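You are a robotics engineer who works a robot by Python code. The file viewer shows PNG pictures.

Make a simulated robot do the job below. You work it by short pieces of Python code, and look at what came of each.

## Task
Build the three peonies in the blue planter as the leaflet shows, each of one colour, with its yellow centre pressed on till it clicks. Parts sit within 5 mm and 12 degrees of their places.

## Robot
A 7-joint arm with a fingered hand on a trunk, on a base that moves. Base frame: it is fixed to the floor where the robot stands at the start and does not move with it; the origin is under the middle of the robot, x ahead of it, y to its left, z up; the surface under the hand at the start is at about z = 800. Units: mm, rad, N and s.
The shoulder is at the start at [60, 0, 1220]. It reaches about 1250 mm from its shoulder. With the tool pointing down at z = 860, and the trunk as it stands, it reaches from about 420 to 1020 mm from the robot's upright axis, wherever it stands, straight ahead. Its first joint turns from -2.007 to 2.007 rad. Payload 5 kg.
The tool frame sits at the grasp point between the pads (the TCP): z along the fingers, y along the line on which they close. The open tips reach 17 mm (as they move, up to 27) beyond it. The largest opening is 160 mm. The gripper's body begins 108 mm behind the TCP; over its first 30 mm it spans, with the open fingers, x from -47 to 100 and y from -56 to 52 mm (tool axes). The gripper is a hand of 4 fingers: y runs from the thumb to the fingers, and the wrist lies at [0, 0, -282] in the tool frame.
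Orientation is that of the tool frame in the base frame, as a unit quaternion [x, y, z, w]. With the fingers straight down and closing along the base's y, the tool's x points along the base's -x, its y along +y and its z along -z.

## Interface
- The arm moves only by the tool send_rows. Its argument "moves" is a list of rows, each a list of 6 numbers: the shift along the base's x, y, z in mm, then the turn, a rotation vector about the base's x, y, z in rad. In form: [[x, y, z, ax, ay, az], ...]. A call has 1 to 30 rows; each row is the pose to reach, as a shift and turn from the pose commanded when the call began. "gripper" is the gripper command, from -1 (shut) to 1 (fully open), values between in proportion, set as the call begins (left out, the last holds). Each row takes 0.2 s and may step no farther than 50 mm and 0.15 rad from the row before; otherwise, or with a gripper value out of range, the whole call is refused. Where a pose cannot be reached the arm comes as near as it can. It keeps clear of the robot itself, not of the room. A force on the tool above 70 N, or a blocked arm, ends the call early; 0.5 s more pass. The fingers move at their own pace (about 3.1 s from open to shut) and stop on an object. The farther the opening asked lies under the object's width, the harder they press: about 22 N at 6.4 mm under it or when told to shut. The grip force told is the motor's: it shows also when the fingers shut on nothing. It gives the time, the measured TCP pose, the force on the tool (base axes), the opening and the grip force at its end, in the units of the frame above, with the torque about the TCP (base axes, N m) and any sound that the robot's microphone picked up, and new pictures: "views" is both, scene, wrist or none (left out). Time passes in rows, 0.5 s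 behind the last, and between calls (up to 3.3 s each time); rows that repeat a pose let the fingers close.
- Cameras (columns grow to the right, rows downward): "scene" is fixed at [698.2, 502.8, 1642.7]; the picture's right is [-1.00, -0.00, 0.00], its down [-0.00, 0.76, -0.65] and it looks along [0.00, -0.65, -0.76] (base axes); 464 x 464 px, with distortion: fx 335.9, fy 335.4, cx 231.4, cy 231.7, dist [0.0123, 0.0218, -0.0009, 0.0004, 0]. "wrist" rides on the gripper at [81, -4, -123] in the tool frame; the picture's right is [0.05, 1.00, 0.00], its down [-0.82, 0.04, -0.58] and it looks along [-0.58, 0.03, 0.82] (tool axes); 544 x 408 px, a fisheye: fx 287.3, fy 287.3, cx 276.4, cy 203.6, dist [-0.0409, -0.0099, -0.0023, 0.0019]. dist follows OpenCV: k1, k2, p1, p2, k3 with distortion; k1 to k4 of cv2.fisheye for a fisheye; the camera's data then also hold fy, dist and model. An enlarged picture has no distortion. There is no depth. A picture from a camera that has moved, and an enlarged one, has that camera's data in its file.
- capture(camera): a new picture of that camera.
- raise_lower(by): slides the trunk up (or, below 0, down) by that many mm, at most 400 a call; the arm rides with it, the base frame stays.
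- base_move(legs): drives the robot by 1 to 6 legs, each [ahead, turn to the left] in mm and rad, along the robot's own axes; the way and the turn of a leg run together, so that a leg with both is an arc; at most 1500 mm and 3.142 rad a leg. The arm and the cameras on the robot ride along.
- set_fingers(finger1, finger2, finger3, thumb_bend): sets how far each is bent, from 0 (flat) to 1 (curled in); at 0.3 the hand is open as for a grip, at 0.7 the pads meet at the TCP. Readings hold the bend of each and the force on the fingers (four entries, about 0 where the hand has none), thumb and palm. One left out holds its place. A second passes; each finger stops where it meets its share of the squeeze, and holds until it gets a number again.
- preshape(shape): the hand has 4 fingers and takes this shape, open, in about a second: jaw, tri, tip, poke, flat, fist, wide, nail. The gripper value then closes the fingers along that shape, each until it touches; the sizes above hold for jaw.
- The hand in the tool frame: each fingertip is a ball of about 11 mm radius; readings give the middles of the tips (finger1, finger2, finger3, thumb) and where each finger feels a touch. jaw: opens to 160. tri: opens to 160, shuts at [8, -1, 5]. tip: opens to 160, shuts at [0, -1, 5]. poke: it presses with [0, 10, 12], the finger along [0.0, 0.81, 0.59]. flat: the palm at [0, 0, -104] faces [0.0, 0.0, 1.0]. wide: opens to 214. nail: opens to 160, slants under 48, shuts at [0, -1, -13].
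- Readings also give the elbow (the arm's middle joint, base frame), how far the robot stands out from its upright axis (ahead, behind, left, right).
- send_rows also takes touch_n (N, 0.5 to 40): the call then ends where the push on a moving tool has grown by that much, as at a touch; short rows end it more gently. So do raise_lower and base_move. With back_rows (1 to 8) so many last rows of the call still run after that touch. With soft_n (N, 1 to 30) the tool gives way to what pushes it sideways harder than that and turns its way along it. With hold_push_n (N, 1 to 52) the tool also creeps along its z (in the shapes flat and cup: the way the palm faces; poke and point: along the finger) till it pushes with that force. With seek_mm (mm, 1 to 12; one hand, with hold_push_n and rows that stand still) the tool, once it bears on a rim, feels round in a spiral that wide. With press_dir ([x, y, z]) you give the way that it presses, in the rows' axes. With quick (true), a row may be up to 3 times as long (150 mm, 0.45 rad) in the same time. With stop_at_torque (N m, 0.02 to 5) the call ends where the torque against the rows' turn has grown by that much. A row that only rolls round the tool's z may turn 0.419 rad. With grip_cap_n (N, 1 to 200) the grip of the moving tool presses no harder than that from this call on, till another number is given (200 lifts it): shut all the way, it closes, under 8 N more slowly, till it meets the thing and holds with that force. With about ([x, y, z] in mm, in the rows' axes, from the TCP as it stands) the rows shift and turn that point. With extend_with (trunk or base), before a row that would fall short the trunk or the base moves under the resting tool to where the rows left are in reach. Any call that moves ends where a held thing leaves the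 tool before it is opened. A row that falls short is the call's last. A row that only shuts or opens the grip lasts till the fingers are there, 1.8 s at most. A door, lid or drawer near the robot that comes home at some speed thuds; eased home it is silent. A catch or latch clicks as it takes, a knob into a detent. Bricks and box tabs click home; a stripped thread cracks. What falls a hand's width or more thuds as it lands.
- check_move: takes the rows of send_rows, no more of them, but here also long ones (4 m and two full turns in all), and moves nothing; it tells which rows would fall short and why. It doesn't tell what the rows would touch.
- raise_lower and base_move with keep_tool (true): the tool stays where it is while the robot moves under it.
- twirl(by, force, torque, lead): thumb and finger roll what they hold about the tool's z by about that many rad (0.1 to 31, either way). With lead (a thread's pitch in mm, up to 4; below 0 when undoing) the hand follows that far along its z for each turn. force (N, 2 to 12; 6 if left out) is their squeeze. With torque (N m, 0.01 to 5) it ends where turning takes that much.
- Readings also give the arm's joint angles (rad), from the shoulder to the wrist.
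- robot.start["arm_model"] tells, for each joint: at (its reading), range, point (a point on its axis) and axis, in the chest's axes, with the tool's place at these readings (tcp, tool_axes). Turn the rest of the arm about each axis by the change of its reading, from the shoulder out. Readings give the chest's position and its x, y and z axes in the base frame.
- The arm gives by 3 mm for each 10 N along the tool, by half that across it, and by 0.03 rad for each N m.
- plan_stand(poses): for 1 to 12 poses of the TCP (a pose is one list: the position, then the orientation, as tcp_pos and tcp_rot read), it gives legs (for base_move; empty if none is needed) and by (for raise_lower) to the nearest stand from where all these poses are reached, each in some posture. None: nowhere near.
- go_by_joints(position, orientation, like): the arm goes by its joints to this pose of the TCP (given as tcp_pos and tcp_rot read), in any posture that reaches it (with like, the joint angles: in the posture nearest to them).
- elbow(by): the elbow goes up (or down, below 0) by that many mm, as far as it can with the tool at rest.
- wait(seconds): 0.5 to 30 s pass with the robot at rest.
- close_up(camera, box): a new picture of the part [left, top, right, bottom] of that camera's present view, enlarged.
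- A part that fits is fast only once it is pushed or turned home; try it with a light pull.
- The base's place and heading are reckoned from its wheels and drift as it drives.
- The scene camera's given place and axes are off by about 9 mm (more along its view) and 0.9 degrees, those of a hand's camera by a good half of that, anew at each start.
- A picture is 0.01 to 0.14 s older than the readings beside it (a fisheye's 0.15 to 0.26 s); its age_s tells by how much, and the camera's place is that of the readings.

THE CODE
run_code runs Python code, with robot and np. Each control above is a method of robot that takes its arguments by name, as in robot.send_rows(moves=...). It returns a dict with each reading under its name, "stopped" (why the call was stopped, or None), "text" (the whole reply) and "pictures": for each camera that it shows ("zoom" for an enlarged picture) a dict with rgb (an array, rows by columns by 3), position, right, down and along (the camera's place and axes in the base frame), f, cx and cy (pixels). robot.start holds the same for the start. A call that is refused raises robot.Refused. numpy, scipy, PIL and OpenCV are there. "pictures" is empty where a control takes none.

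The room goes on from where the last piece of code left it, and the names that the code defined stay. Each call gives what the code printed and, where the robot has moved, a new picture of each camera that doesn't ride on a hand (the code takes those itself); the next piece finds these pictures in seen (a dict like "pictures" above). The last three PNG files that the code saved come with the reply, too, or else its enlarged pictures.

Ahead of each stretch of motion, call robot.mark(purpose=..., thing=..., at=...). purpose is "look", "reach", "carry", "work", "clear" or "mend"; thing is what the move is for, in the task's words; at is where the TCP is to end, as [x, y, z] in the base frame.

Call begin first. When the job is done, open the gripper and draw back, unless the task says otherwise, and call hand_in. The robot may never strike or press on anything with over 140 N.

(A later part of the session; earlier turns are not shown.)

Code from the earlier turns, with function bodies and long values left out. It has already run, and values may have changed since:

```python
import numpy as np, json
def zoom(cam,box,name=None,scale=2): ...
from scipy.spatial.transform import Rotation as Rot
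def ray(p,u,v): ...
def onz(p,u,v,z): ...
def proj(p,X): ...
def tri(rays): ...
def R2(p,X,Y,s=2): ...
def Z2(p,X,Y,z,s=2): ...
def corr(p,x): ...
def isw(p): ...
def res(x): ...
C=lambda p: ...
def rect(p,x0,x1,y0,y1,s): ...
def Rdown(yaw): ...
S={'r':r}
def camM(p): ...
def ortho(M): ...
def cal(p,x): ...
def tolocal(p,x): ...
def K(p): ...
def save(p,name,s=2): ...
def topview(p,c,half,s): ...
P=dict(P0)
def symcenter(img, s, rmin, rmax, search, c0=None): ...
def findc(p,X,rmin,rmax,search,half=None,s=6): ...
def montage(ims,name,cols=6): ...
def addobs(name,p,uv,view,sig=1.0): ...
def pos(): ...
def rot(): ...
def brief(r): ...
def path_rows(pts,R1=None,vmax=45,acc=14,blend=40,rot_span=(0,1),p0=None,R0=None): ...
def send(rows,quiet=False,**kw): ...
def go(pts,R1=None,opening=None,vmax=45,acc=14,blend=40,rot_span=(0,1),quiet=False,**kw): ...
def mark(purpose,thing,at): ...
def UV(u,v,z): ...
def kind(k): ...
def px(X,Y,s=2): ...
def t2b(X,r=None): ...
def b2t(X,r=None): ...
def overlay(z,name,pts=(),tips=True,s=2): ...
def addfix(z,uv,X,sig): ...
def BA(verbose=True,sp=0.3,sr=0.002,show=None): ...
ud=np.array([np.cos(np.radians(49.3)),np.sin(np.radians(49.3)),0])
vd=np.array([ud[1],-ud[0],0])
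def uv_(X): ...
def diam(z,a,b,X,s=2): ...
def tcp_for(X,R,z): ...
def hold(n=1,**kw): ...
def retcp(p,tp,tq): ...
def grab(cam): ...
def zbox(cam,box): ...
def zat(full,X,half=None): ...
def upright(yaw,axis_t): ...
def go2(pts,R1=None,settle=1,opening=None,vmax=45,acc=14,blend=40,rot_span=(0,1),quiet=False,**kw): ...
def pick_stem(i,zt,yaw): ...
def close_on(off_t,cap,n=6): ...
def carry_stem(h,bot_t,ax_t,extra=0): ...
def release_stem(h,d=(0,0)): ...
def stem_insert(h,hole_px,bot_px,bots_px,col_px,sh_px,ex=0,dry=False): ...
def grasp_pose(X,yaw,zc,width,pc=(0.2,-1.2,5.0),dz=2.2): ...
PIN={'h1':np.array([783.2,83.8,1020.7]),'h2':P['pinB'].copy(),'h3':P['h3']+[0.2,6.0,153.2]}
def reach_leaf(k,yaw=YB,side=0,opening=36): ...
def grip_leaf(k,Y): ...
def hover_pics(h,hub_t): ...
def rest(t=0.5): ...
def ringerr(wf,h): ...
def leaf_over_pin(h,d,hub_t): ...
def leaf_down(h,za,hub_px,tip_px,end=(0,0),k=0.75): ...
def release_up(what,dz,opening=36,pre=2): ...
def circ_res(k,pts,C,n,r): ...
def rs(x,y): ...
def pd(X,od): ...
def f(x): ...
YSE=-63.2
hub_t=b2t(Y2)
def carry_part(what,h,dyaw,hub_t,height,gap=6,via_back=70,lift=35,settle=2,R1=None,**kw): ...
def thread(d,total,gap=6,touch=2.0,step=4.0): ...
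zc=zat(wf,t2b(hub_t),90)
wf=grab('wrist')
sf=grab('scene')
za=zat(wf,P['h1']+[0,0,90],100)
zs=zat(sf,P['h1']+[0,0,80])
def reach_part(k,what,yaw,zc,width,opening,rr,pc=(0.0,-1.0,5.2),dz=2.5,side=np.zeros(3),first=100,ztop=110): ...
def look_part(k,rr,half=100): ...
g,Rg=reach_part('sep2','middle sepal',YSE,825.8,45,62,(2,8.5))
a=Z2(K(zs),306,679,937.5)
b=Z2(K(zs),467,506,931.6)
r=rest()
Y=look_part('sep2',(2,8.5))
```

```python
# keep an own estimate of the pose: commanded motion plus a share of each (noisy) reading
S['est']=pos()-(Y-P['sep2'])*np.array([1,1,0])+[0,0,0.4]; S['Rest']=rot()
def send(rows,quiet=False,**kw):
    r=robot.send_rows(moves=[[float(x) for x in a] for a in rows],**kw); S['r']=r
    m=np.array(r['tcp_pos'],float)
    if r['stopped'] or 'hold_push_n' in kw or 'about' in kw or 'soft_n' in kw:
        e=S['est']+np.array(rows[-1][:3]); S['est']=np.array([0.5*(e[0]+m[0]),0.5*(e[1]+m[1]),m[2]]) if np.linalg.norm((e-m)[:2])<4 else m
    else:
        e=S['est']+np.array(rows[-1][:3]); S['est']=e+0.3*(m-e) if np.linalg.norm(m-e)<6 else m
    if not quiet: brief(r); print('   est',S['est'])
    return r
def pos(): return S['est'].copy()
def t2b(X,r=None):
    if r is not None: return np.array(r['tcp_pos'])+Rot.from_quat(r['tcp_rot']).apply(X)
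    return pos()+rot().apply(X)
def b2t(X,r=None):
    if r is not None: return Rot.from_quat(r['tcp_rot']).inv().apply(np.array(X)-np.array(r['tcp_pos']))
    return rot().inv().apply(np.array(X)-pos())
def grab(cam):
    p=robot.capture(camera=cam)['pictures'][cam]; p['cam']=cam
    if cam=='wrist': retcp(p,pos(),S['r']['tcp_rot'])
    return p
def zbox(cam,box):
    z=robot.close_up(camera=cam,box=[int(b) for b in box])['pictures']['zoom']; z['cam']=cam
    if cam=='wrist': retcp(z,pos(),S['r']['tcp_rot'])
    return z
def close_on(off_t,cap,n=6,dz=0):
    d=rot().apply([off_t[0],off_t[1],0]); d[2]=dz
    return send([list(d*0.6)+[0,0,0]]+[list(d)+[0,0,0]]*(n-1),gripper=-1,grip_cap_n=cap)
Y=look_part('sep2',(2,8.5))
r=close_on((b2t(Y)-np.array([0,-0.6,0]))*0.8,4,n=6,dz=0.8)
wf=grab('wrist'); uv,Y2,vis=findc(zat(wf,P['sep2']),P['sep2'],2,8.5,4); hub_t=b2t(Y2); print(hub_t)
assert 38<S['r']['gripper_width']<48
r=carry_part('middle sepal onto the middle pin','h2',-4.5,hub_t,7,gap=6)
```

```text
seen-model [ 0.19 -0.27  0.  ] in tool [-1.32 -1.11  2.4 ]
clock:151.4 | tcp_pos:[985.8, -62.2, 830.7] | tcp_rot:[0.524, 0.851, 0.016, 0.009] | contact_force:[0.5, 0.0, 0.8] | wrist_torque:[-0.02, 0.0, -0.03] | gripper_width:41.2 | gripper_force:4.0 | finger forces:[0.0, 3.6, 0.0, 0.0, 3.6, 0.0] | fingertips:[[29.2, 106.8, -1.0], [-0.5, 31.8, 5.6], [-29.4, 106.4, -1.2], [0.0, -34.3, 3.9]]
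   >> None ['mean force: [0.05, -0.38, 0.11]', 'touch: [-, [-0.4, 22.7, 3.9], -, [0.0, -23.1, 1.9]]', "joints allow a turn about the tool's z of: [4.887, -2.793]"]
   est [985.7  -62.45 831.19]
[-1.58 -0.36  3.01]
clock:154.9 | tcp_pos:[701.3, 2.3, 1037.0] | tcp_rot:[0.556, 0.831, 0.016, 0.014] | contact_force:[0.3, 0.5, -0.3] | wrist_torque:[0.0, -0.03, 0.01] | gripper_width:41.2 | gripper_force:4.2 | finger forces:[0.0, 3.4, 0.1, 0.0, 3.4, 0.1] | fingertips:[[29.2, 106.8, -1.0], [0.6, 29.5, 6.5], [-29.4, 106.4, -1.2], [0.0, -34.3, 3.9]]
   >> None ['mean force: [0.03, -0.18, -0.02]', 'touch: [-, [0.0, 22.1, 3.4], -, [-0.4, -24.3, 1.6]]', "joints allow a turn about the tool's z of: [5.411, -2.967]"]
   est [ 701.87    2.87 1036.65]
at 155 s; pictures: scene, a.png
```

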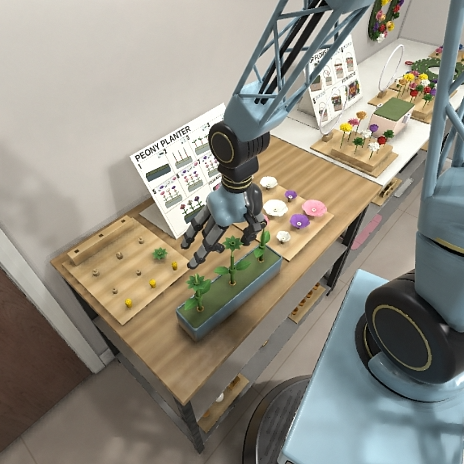

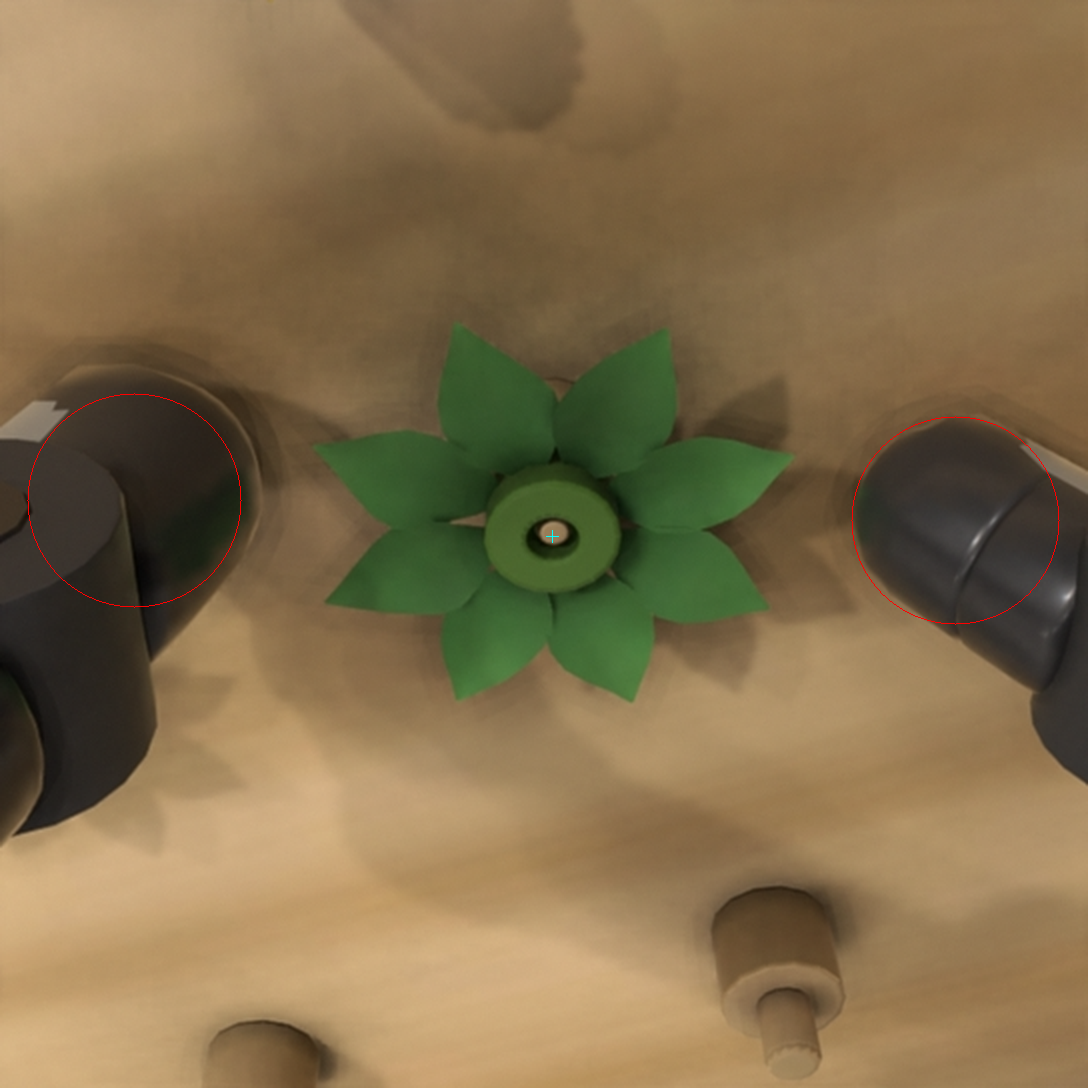

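```python
wf,sf,za,zs=hover_pics('h2',hub_t)
zc=zat(wf,t2b(hub_t),60); overlay(zc,'a.png',[t2b(hub_t),PIN['h2']-[0,0,37.7]],tips=False)
```

```text
at 155 s; pictures: b.png, a.png
```

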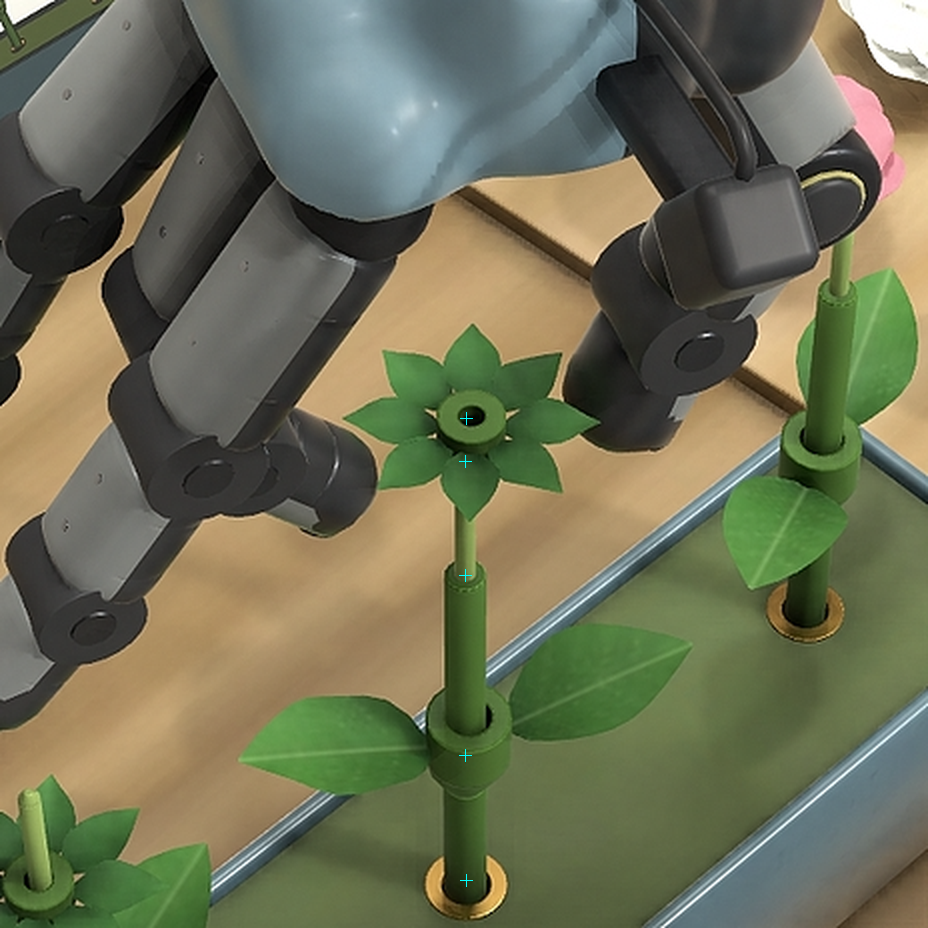

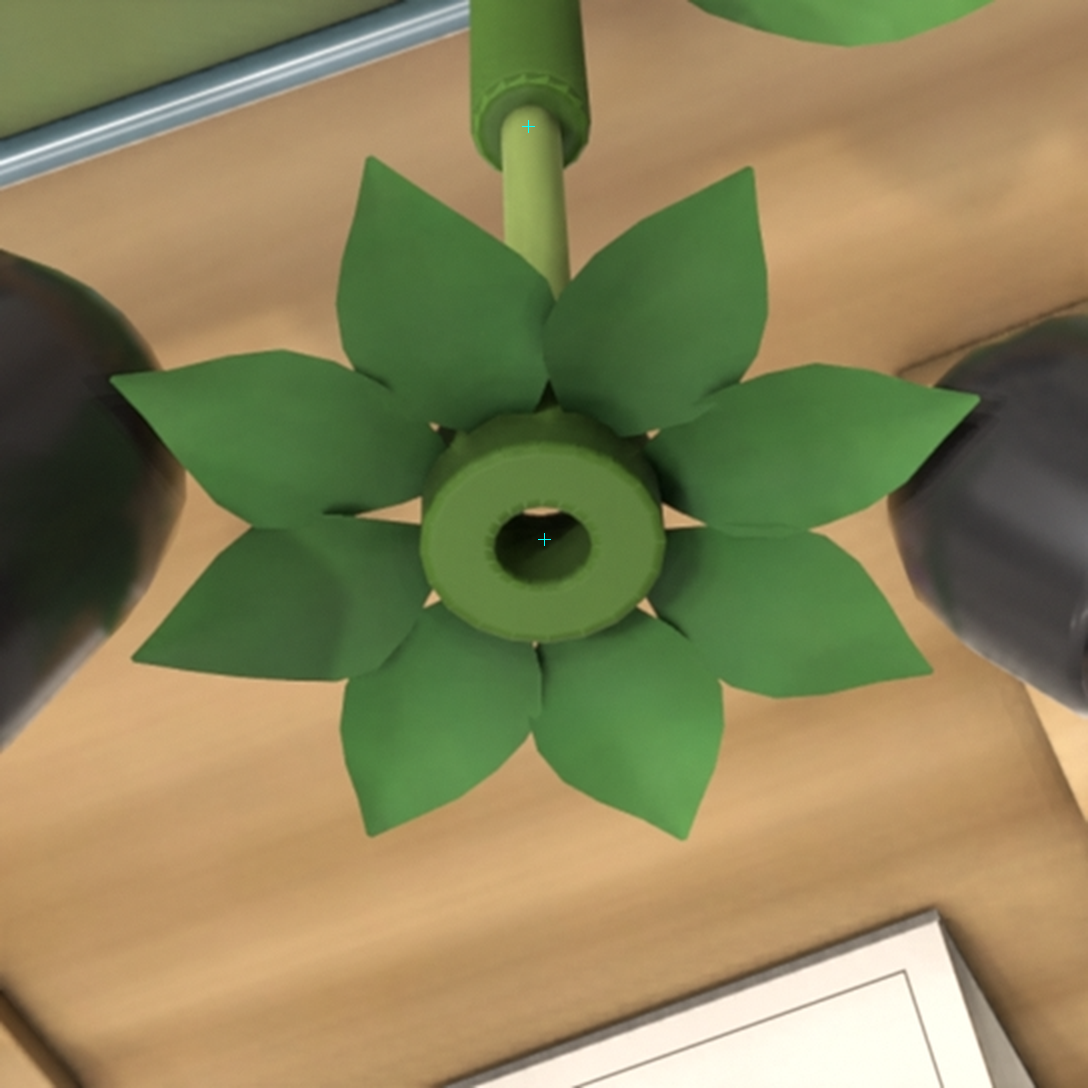

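```python
def rel_offsets(zc,zs,hw,sw,hs,ss,zsh=983.0):
    # shift the wrist camera so that it agrees with the scene camera on the stem, then triangulate the hub
    Ss=Z2(K(zs),*ss,zsh); Sw=Z2(K(zc),*sw,zsh); k=K(zc); k['position']=k['position']+(Ss-Sw)
    H,e=tri([R2(k,*hw),R2(K(zs),*hs)]); print('stem',Ss,'wrist-scene',Sw-Ss,'hub tri',H,np.round(e,2),'model z',t2b(hub_t)[2])
    z=0.5*(H[2]+t2b(hub_t)[2]); Hw=Z2(k,*hw,z); Hs=Z2(K(zs),*hs,z); print(Ss-Hw,Ss-Hs)
    return (Ss-0.5*(Hw+Hs))[:2],z
d,zh_=rel_offsets(zc,zs,(542,544),(531,126),(472,415),(465,576))
def thread(d,total,gap=6,step=5.0,**kw):
    rows=[[d[0]*.5,d[1]*.5,-0.4,0,0,0],[d[0]*.9,d[1]*.9,-1.4,0,0,0],[d[0],d[1],-3,0,0,0]]
    zz=3
    while zz<total:
        zz+=2.3 if zz<gap+5 else min(step,max(1.5,(total-zz)*0.6)); rows.append([d[0],d[1],-min(zz,total),0,0,0])
    return send(rows,**kw)
r=thread(d,zh_-991.0)
wf=grab('wrist'); zc=zat(wf,t2b(hub_t),70); overlay(zc,'c.png',[t2b(hub_t),PIN['h2']],tips=False); print(t2b(hub_t))
```

```text
stem [702.49   2.11 983.  ] wrist-scene [ 0.11 -0.36  0.  ] hub tri [ 700.97    3.64 1037.32] [0.1 0.1] model z 1033.626485466723
[  0.94  -0.4  -52.47] [  1.46   0.15 -52.47]
clock:158.3 | tcp_pos:[702.1, 2.4, 992.9] | tcp_rot:[0.556, 0.831, 0.016, 0.014] | contact_force:[-0.1, 1.1, 1.1] | wrist_torque:[0.06, -0.09, -0.05] | gripper_width:40.9 | gripper_force:3.8 | finger forces:[0.7, 3.3, 0.1, 0.0, 3.3, 0.1] | fingertips:[[29.2, 106.8, -1.0], [0.6, 29.5, 6.5], [-29.4, 106.4, -1.2], [0.0, -34.3, 3.9]]
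   >> None ['touch: [[35.5, 106.9, 7.5], [-0.4, 21.9, 2.7], -, [0.8, -23.5, 1.0]]', "joints allow a turn about the tool's z of: [5.411, -2.967]"]
   est [702.78   2.64 992.39]
[703.17   1.07 989.37]
at 158 s; pictures: scene, c.png
```

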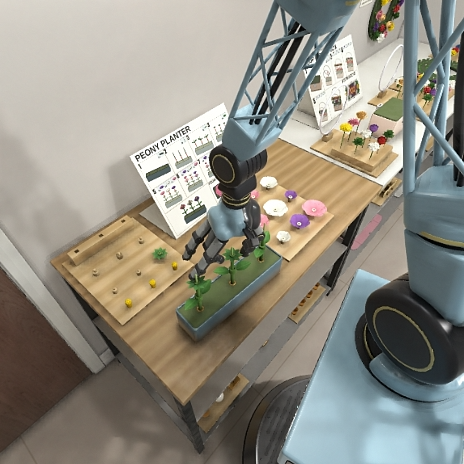

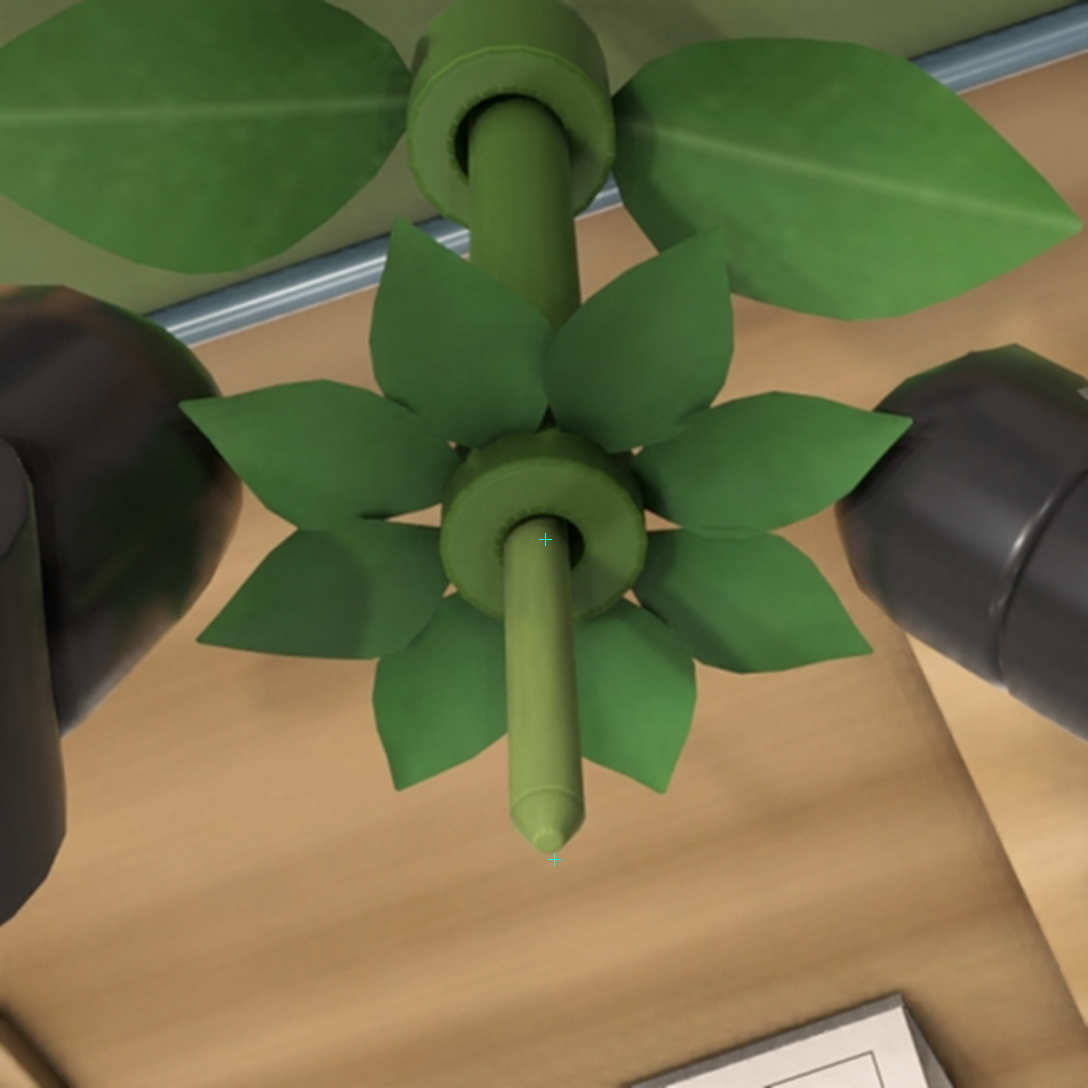

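```python
sf=grab('scene'); zs=zat(sf,PIN['h1']-[30,30,35]); overlay(zs,'b.png',[PIN['h1'],PIN['h1']-[0,0,31]])
wf=grab('wrist'); za=zat(wf,PIN['h1']-[0,0,25],80); overlay(za,'a.png',[PIN['h1'],PIN['h1']-[0,0,31]])
print(b2t(PIN['h1']),b2t(PIN['h1']-[0,0,31]))
```

```text
[ 44.19 106.41 -24.09] [ 44.36 105.1    6.88]
at 158 s; pictures: b.png, a.png
```

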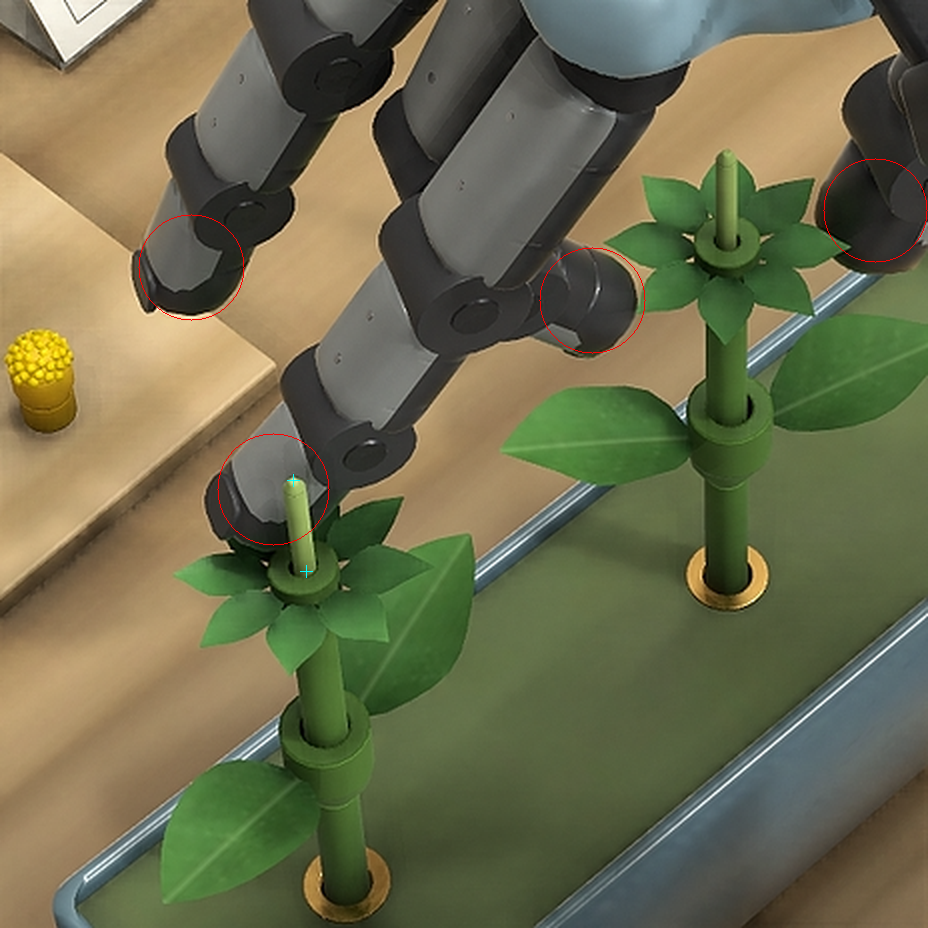

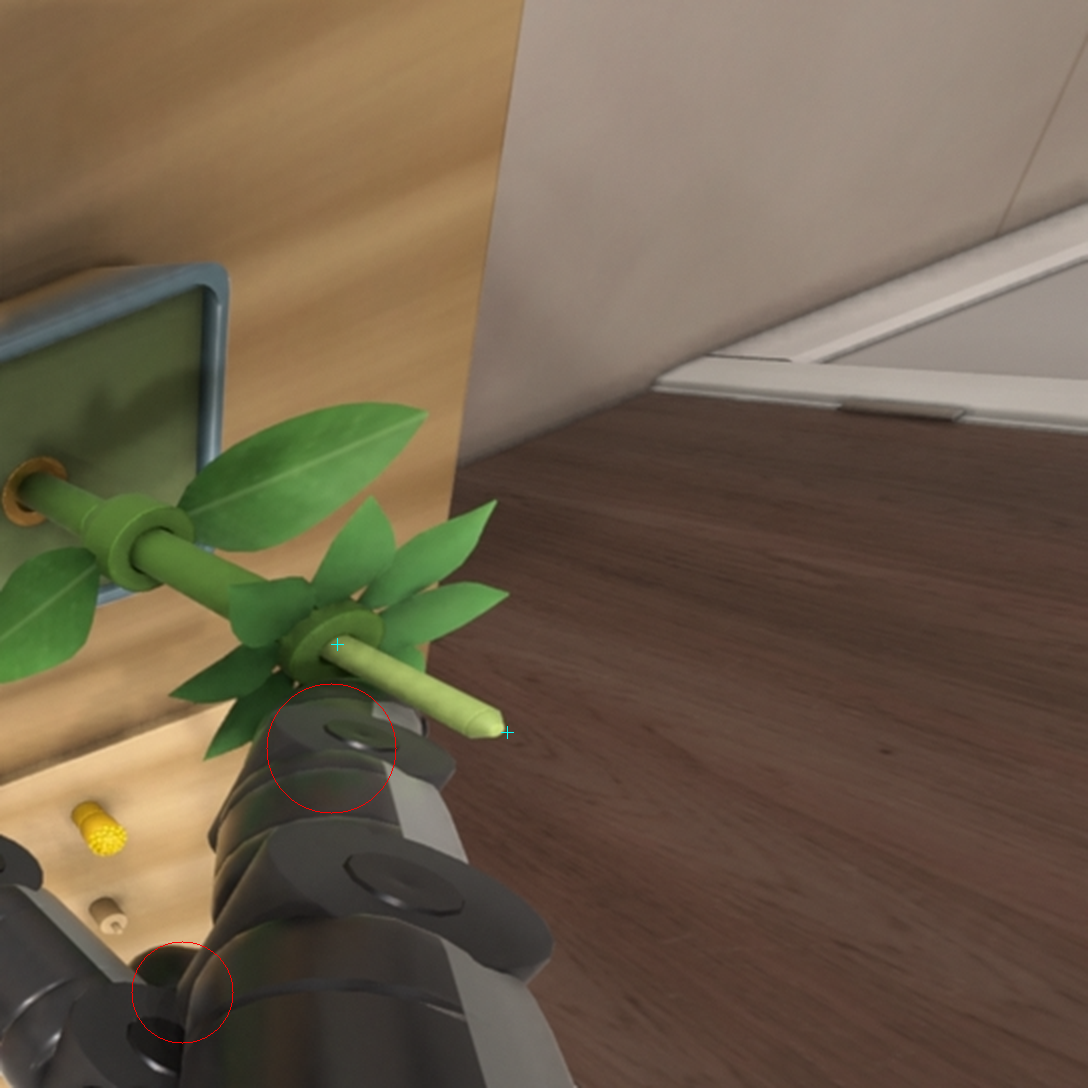

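```python
mark('clear','middle sepal',pos()+[0,0,56])
e=rot().apply([-1.5,0,0])
r=send([[0,0,0.7,0,0,0],[e[0]*.4,e[1]*.4,1.2,0,0,0],[e[0],e[1],2.5,0,0,0]]+[[e[0]*2,e[1]*2,zz,0,0,0] for zz in (8,20,36,50,56)],gripper=64/80-1)
wf=grab('wrist'); sf=grab('scene')
zs=zat(sf,0.5*(P['h1']+P['h2'])+[0,0,90],50); overlay(zs,'b.png',[PIN[h]-[0,0,zz] for h in('h1','h2') for zz in(0,31)],tips=False)
za=zat(wf,P['h2']+[0,0,100],90); overlay(za,'a.png',[PIN['h2']-[0,0,31],PIN['h2']],tips=False)
```

```text
clock:161.3 | tcp_pos:[704.0, -0.8, 1049.7] | tcp_rot:[0.556, 0.831, 0.016, 0.014] | contact_force:[0.1, -0.4, 0.5] | wrist_torque:[0.02, 0.01, -0.01] | gripper_width:63.5 | gripper_force:0.1 | finger forces:[0.1, 0.0, 0.0, 0.0, 0.0, 0.1] | fingertips:[[30.1, 124.4, -14.8], [-0.2, 42.3, 7.4], [-29.8, 125.0, -14.2], [-0.9, -44.8, 4.2]]
   >> None ["joints allow a turn about the tool's z of: [5.411, -2.967]"]
   est [ 703.95   -0.33 1048.78]
at 161 s; pictures: scene, b.png, a.png
```

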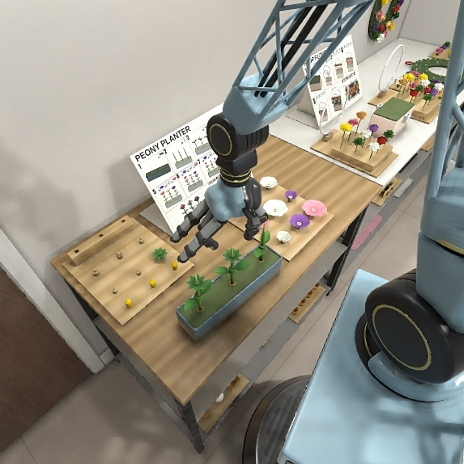

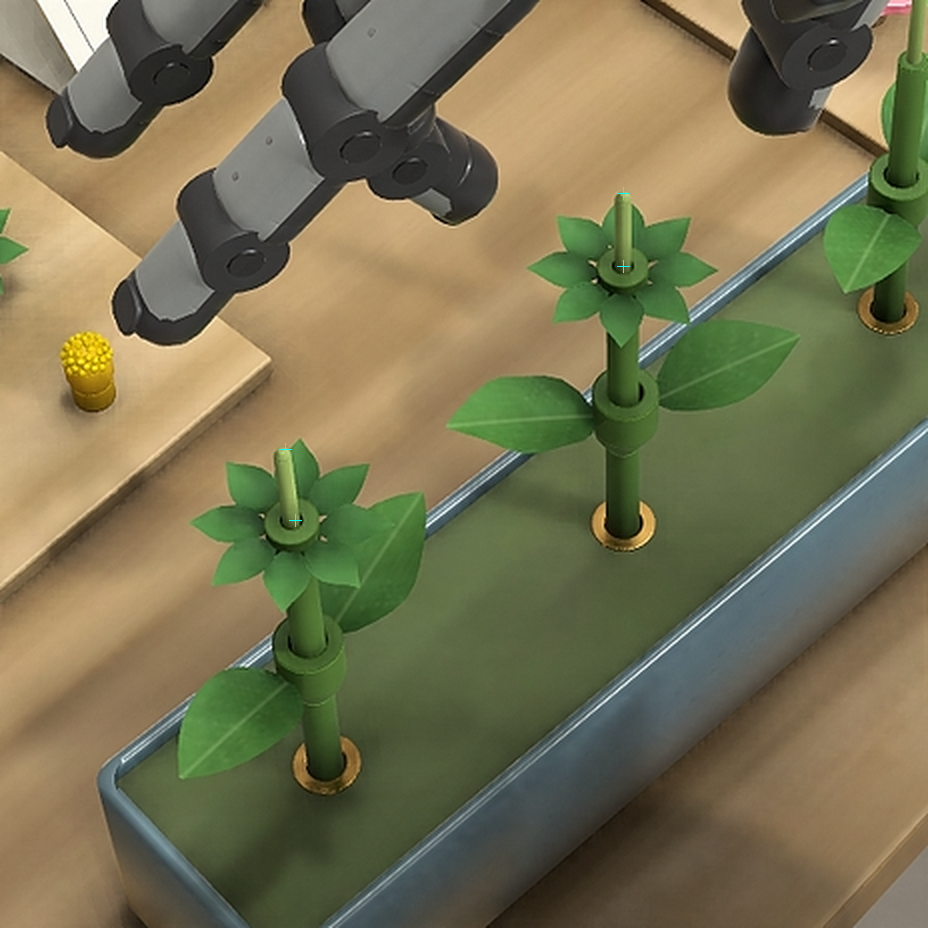

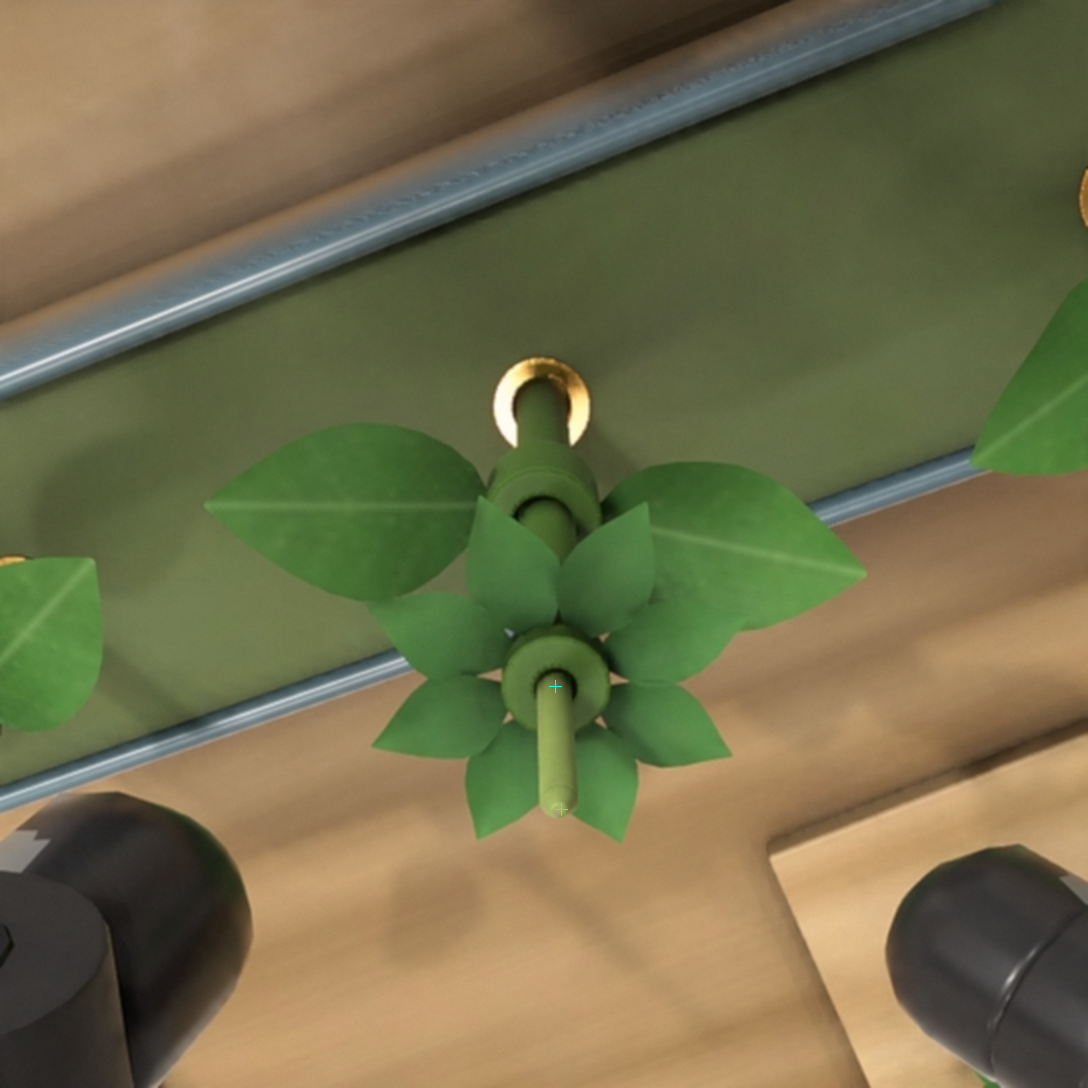

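```python
a=Z2(K(za),867,573,937.5); b=Z2(K(za),205,505,937.5); print('leaf2 yaw',np.degrees(np.arctan2(*(a-b)[[1,0]]))-44.9)
a=Z2(K(zs),181,777,937.5); b=Z2(K(zs),422,492,937.5); ly=np.degrees(np.arctan2(*(a-b)[[1,0]])); print('leaf1 yaw',ly-44.9,0.5*(a+b)-P['h1'])
hubL=0.5*(a+b)
g,Rg=grasp_pose(hubL,ly-180,924.8,19,pc=(0,-0.8,5))
mark('mend','left leaves, turned out of their angle',g)
top=g+[0,0,122]
r=go2([top+[0,0,6]-25*ud,top-[0,0,8],g],Rg,blend=[25,18],rot_span=(0,0.42),acc=8,vmax=26,settle=1)
wf=grab('wrist'); za=zat(wf,hubL,110); overlay(za,'a.png',[np.r_[hubL[:2],931.6]])
```

```text
leaf2 yaw -26.179209572446698
leaf1 yaw 12.52104614772719 [ 0.4  -0.16 70.12]
clock:165.4 | tcp_pos:[785.7, 83.2, 929.4] | tcp_rot:[0.878, 0.478, 0.013, 0.018] | contact_force:[-0.2, -0.4, -0.9] | wrist_torque:[0.0, -0.01, 0.0] | gripper_width:63.5 | gripper_force:0.1 | finger forces:[0.0, 0.1, 0.1, 0.0, 0.0, 0.1] | fingertips:[[30.1, 124.4, -14.8], [-0.2, 42.3, 7.4], [-29.8, 125.0, -14.2], [-0.9, -44.8, 4.2]]
   >> None ["joints allow a turn about the tool's z of: [4.189, -4.363]"]
   est [785.15  83.25 929.7 ]
at 165 s; pictures: scene, a.png
```

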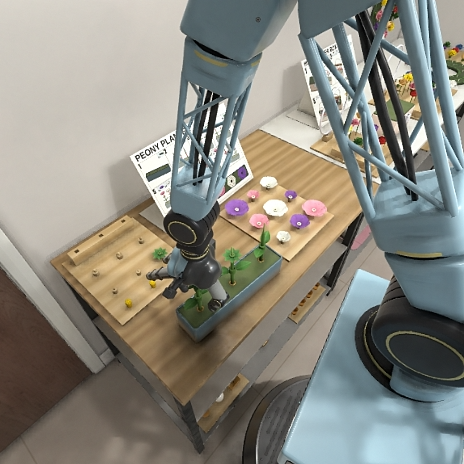

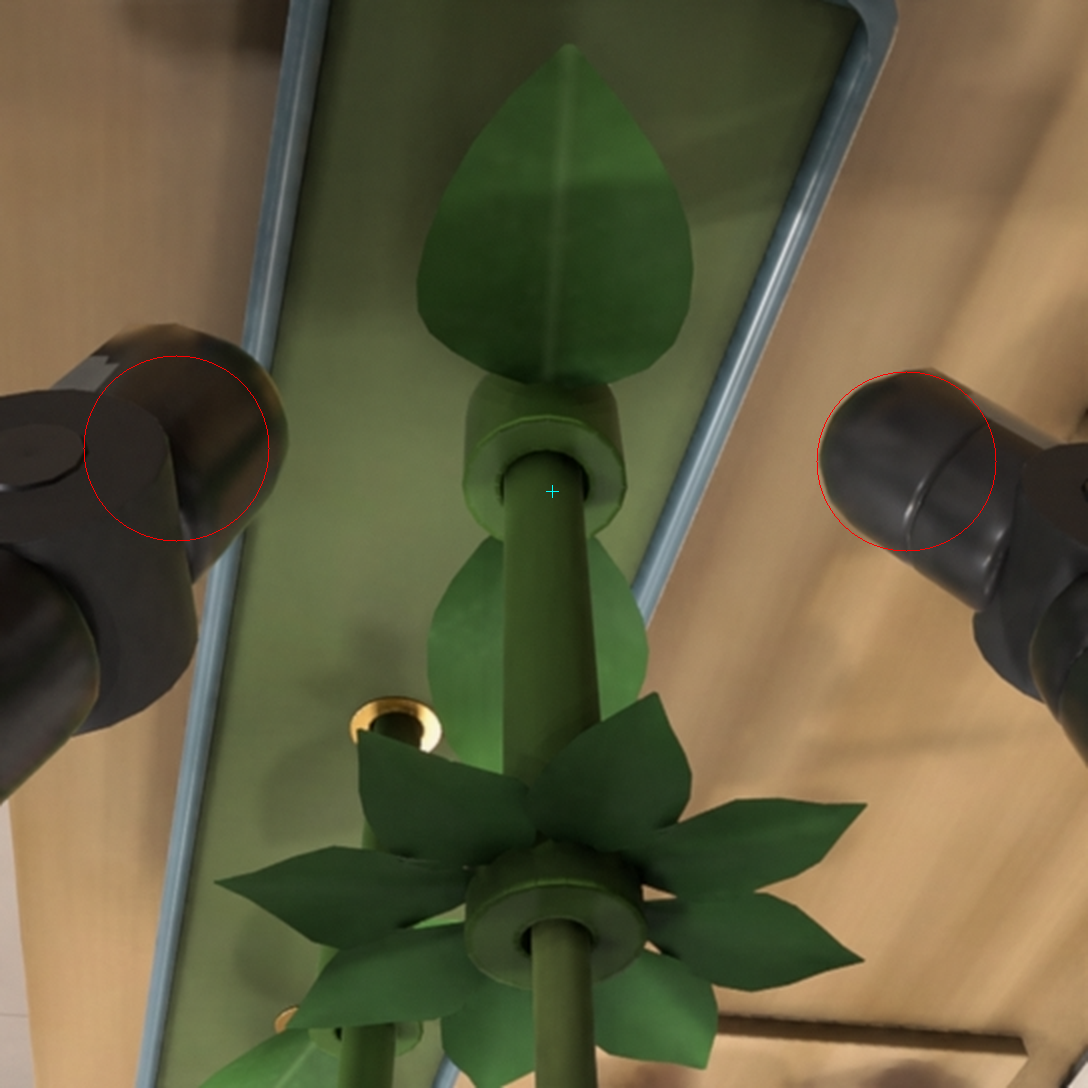

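```python
Hw=Z2(K(za),545,488,931.6); ht=b2t(Hw); print(ht)
r=close_on((ht-np.array([0,-0.1,0]))*0.8,4,n=8)
assert 11<S['r']['gripper_width']<22 and S['r']['finger forces'][1]>1.5
th=np.radians(12.8)
r=send([[0,0,0.8,0,0,th*f] for f in (.15,.5,.85,1)])
wf=grab('wrist'); za=zat(wf,hubL,110); save(za,'b.png')
mark('clear','left leaves',pos()+[0,0,120])
r=send([[0,0,-0.5,0,0,0]]*5+path_rows([pos()+[0,0,120]],None,vmax=26,acc=8),gripper=64/80-1)
wf=grab('wrist'); sf=grab('scene')
zs=zat(sf,P['h1']+[0,0,80]); overlay(zs,'c.png',[PIN['h1']-[0,0,31],PIN['h1']],tips=False)
```

```text
[ 0.32 -1.45 -1.96]
clock:169.0 | tcp_pos:[785.3, 83.6, 929.6] | tcp_rot:[0.878, 0.478, 0.013, 0.018] | contact_force:[0.1, -0.3, -0.1] | wrist_torque:[0.01, 0.03, -0.03] | gripper_width:14.3 | gripper_force:4.4 | finger forces:[0.0, 4.5, 0.0, 0.0, 4.5, 0.0] | fingertips:[[29.4, 106.7, -1.0], [-0.4, 19.0, 6.4], [-29.7, 106.2, -2.1], [-1.0, -18.9, 3.6]]
   >> None ['mean force: [-0.06, -0.11, 0.03]', 'touch: [-, [-0.1, 10.1, 6.0], -, [-0.7, -8.7, 4.3]]', "joints allow a turn about the tool's z of: [4.189, -4.363]"]
   est [784.66  83.91 929.67]
clock:170.2 | tcp_pos:[785.2, 84.7, 931.9] | tcp_rot:[0.818, 0.575, 0.017, 0.02] | contact_force:[-0.6, 0.1, -0.4] | wrist_torque:[0.0, -0.01, -0.02] | gripper_width:14.3 | gripper_force:4.3 | finger forces:[0.0, 4.5, 0.0, 0.0, 4.5, 0.1] | fingertips:[[29.4, 106.7, -1.0], [-0.4, 19.0, 6.4], [-29.7, 106.2, -2.1], [-1.0, -18.9, 3.6]]
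   >> None ['touch: [-, [-1.0, 10.3, 5.5], -, [-0.8, -8.7, 4.5]]', "joints allow a turn about the tool's z of: [4.363, -4.014]"]
   est [784.82  84.15 930.9 ]
clock:174.5 | tcp_pos:[786.2, 83.6, 1050.3] | tcp_rot:[0.818, 0.575, 0.016, 0.021] | contact_force:[0.2, -1.0, -0.1] | wrist_torque:[-0.03, 0.0, 0.02] | gripper_width:63.4 | gripper_force:0.1 | finger forces:[0.0, 0.0, 0.0, 0.1, 0.1, 0.0] | fingertips:[[29.9, 121.9, -14.2], [-0.8, 42.1, 5.8], [-29.7, 125.0, -14.8], [0.2, -43.7, 4.3]]
   >> None ["joints allow a turn about the tool's z of: [4.363, -4.014]"]
   est [ 785.24   83.98 1050.72]
at 175 s; pictures: scene, b.png, c.png
```

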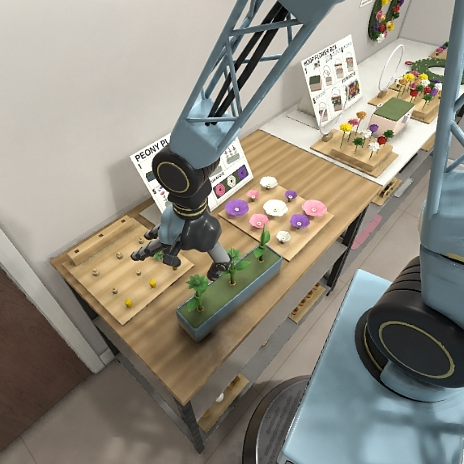

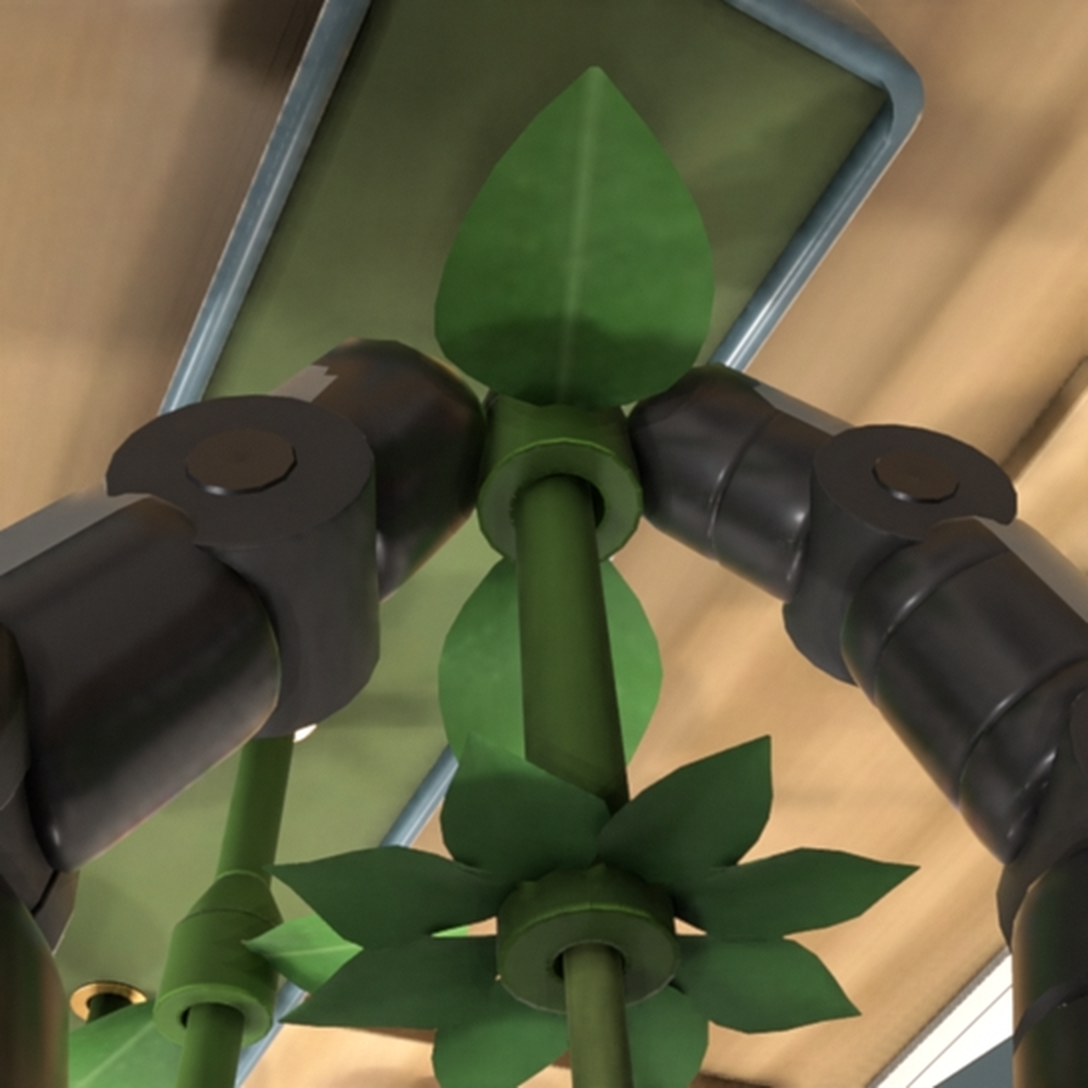

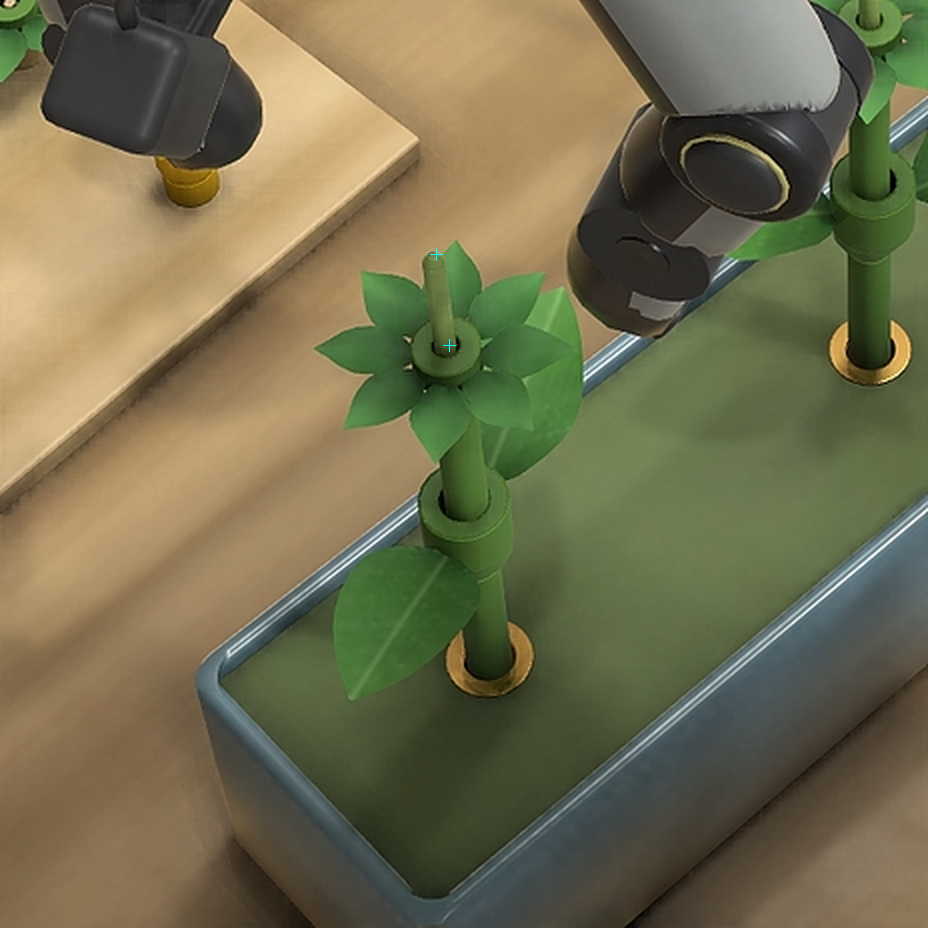

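```python
a=Z2(K(zs),351,699,937.5); b=Z2(K(zs),560,288,937.5); print('leaf1 yaw',np.degrees(np.arctan2(*(a-b)[[1,0]]))-44.9)
g,Rg=reach_part('sep3','last sepal',YSE,828.3,45,62,(2,8.5),side=10*ud-10*vd)
```

```text
leaf1 yaw 25.738176331547173
clock:177.6 | tcp_pos:[929.8, -126.7, 834.0] | tcp_rot:[0.525, 0.851, 0.015, 0.008] | contact_force:[-0.3, -0.3, -0.2] | wrist_torque:[0.03, -0.01, -0.01] | gripper_width:62.4 | gripper_force:0.1 | finger forces:[0.0, 0.0, 0.0, 0.0, 0.0, 0.1] | fingertips:[[29.9, 121.9, -14.2], [0.0, 42.1, 5.8], [-29.7, 125.0, -14.8], [0.2, -43.7, 4.3]]
   >> None ['mean force: [0.26, 0.1, -0.16]', "joints allow a turn about the tool's z of: [5.061, -2.793]"]
   est [ 930.37 -127.04  833.67]
at 178 s; pictures: scene
```

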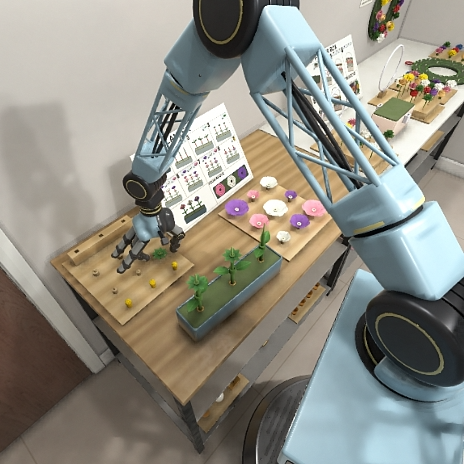

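```python
Y=look_part('sep3',(2,8.5))
off=b2t(Y)-np.array([0,-0.6,0]); assert np.abs(off[:2]).max()<4
r=close_on(off*0.8,4,n=6)
wf=grab('wrist'); uv,Y2,vis=findc(zat(wf,P['sep3']),P['sep3'],2,8.5,4); hub_t=b2t(Y2); print(hub_t)
z=zat(wf,P['sep3'],90); overlay(z,'b.png',[P['sep3']])
```

```text
seen-model [1.41 0.25 0.  ] in tool [-0.66  0.54  5.56]
clock:180.0 | tcp_pos:[930.4, -126.6, 833.3] | tcp_rot:[0.525, 0.851, 0.016, 0.01] | contact_force:[0.8, -0.2, 1.3] | wrist_torque:[-0.01, 0.05, -0.01] | gripper_width:41.8 | gripper_force:3.7 | finger forces:[0.1, 4.0, 0.0, 0.0, 4.0, 0.0] | fingertips:[[29.4, 110.8, -3.8], [-0.2, 31.6, 6.3], [-29.9, 105.5, -1.3], [0.8, -34.5, 3.9]]
   >> None ['mean force: [-0.29, 0.03, 1.02]', 'touch: [-, [0.1, 23.4, 7.0], -, [0.3, -22.9, 5.8]]', "joints allow a turn about the tool's z of: [5.061, -2.793]"]
   est [ 931.12 -126.95  833.56]
[-0.56  0.02  5.44]
at 180 s; pictures: scene, a.png, b.png
```

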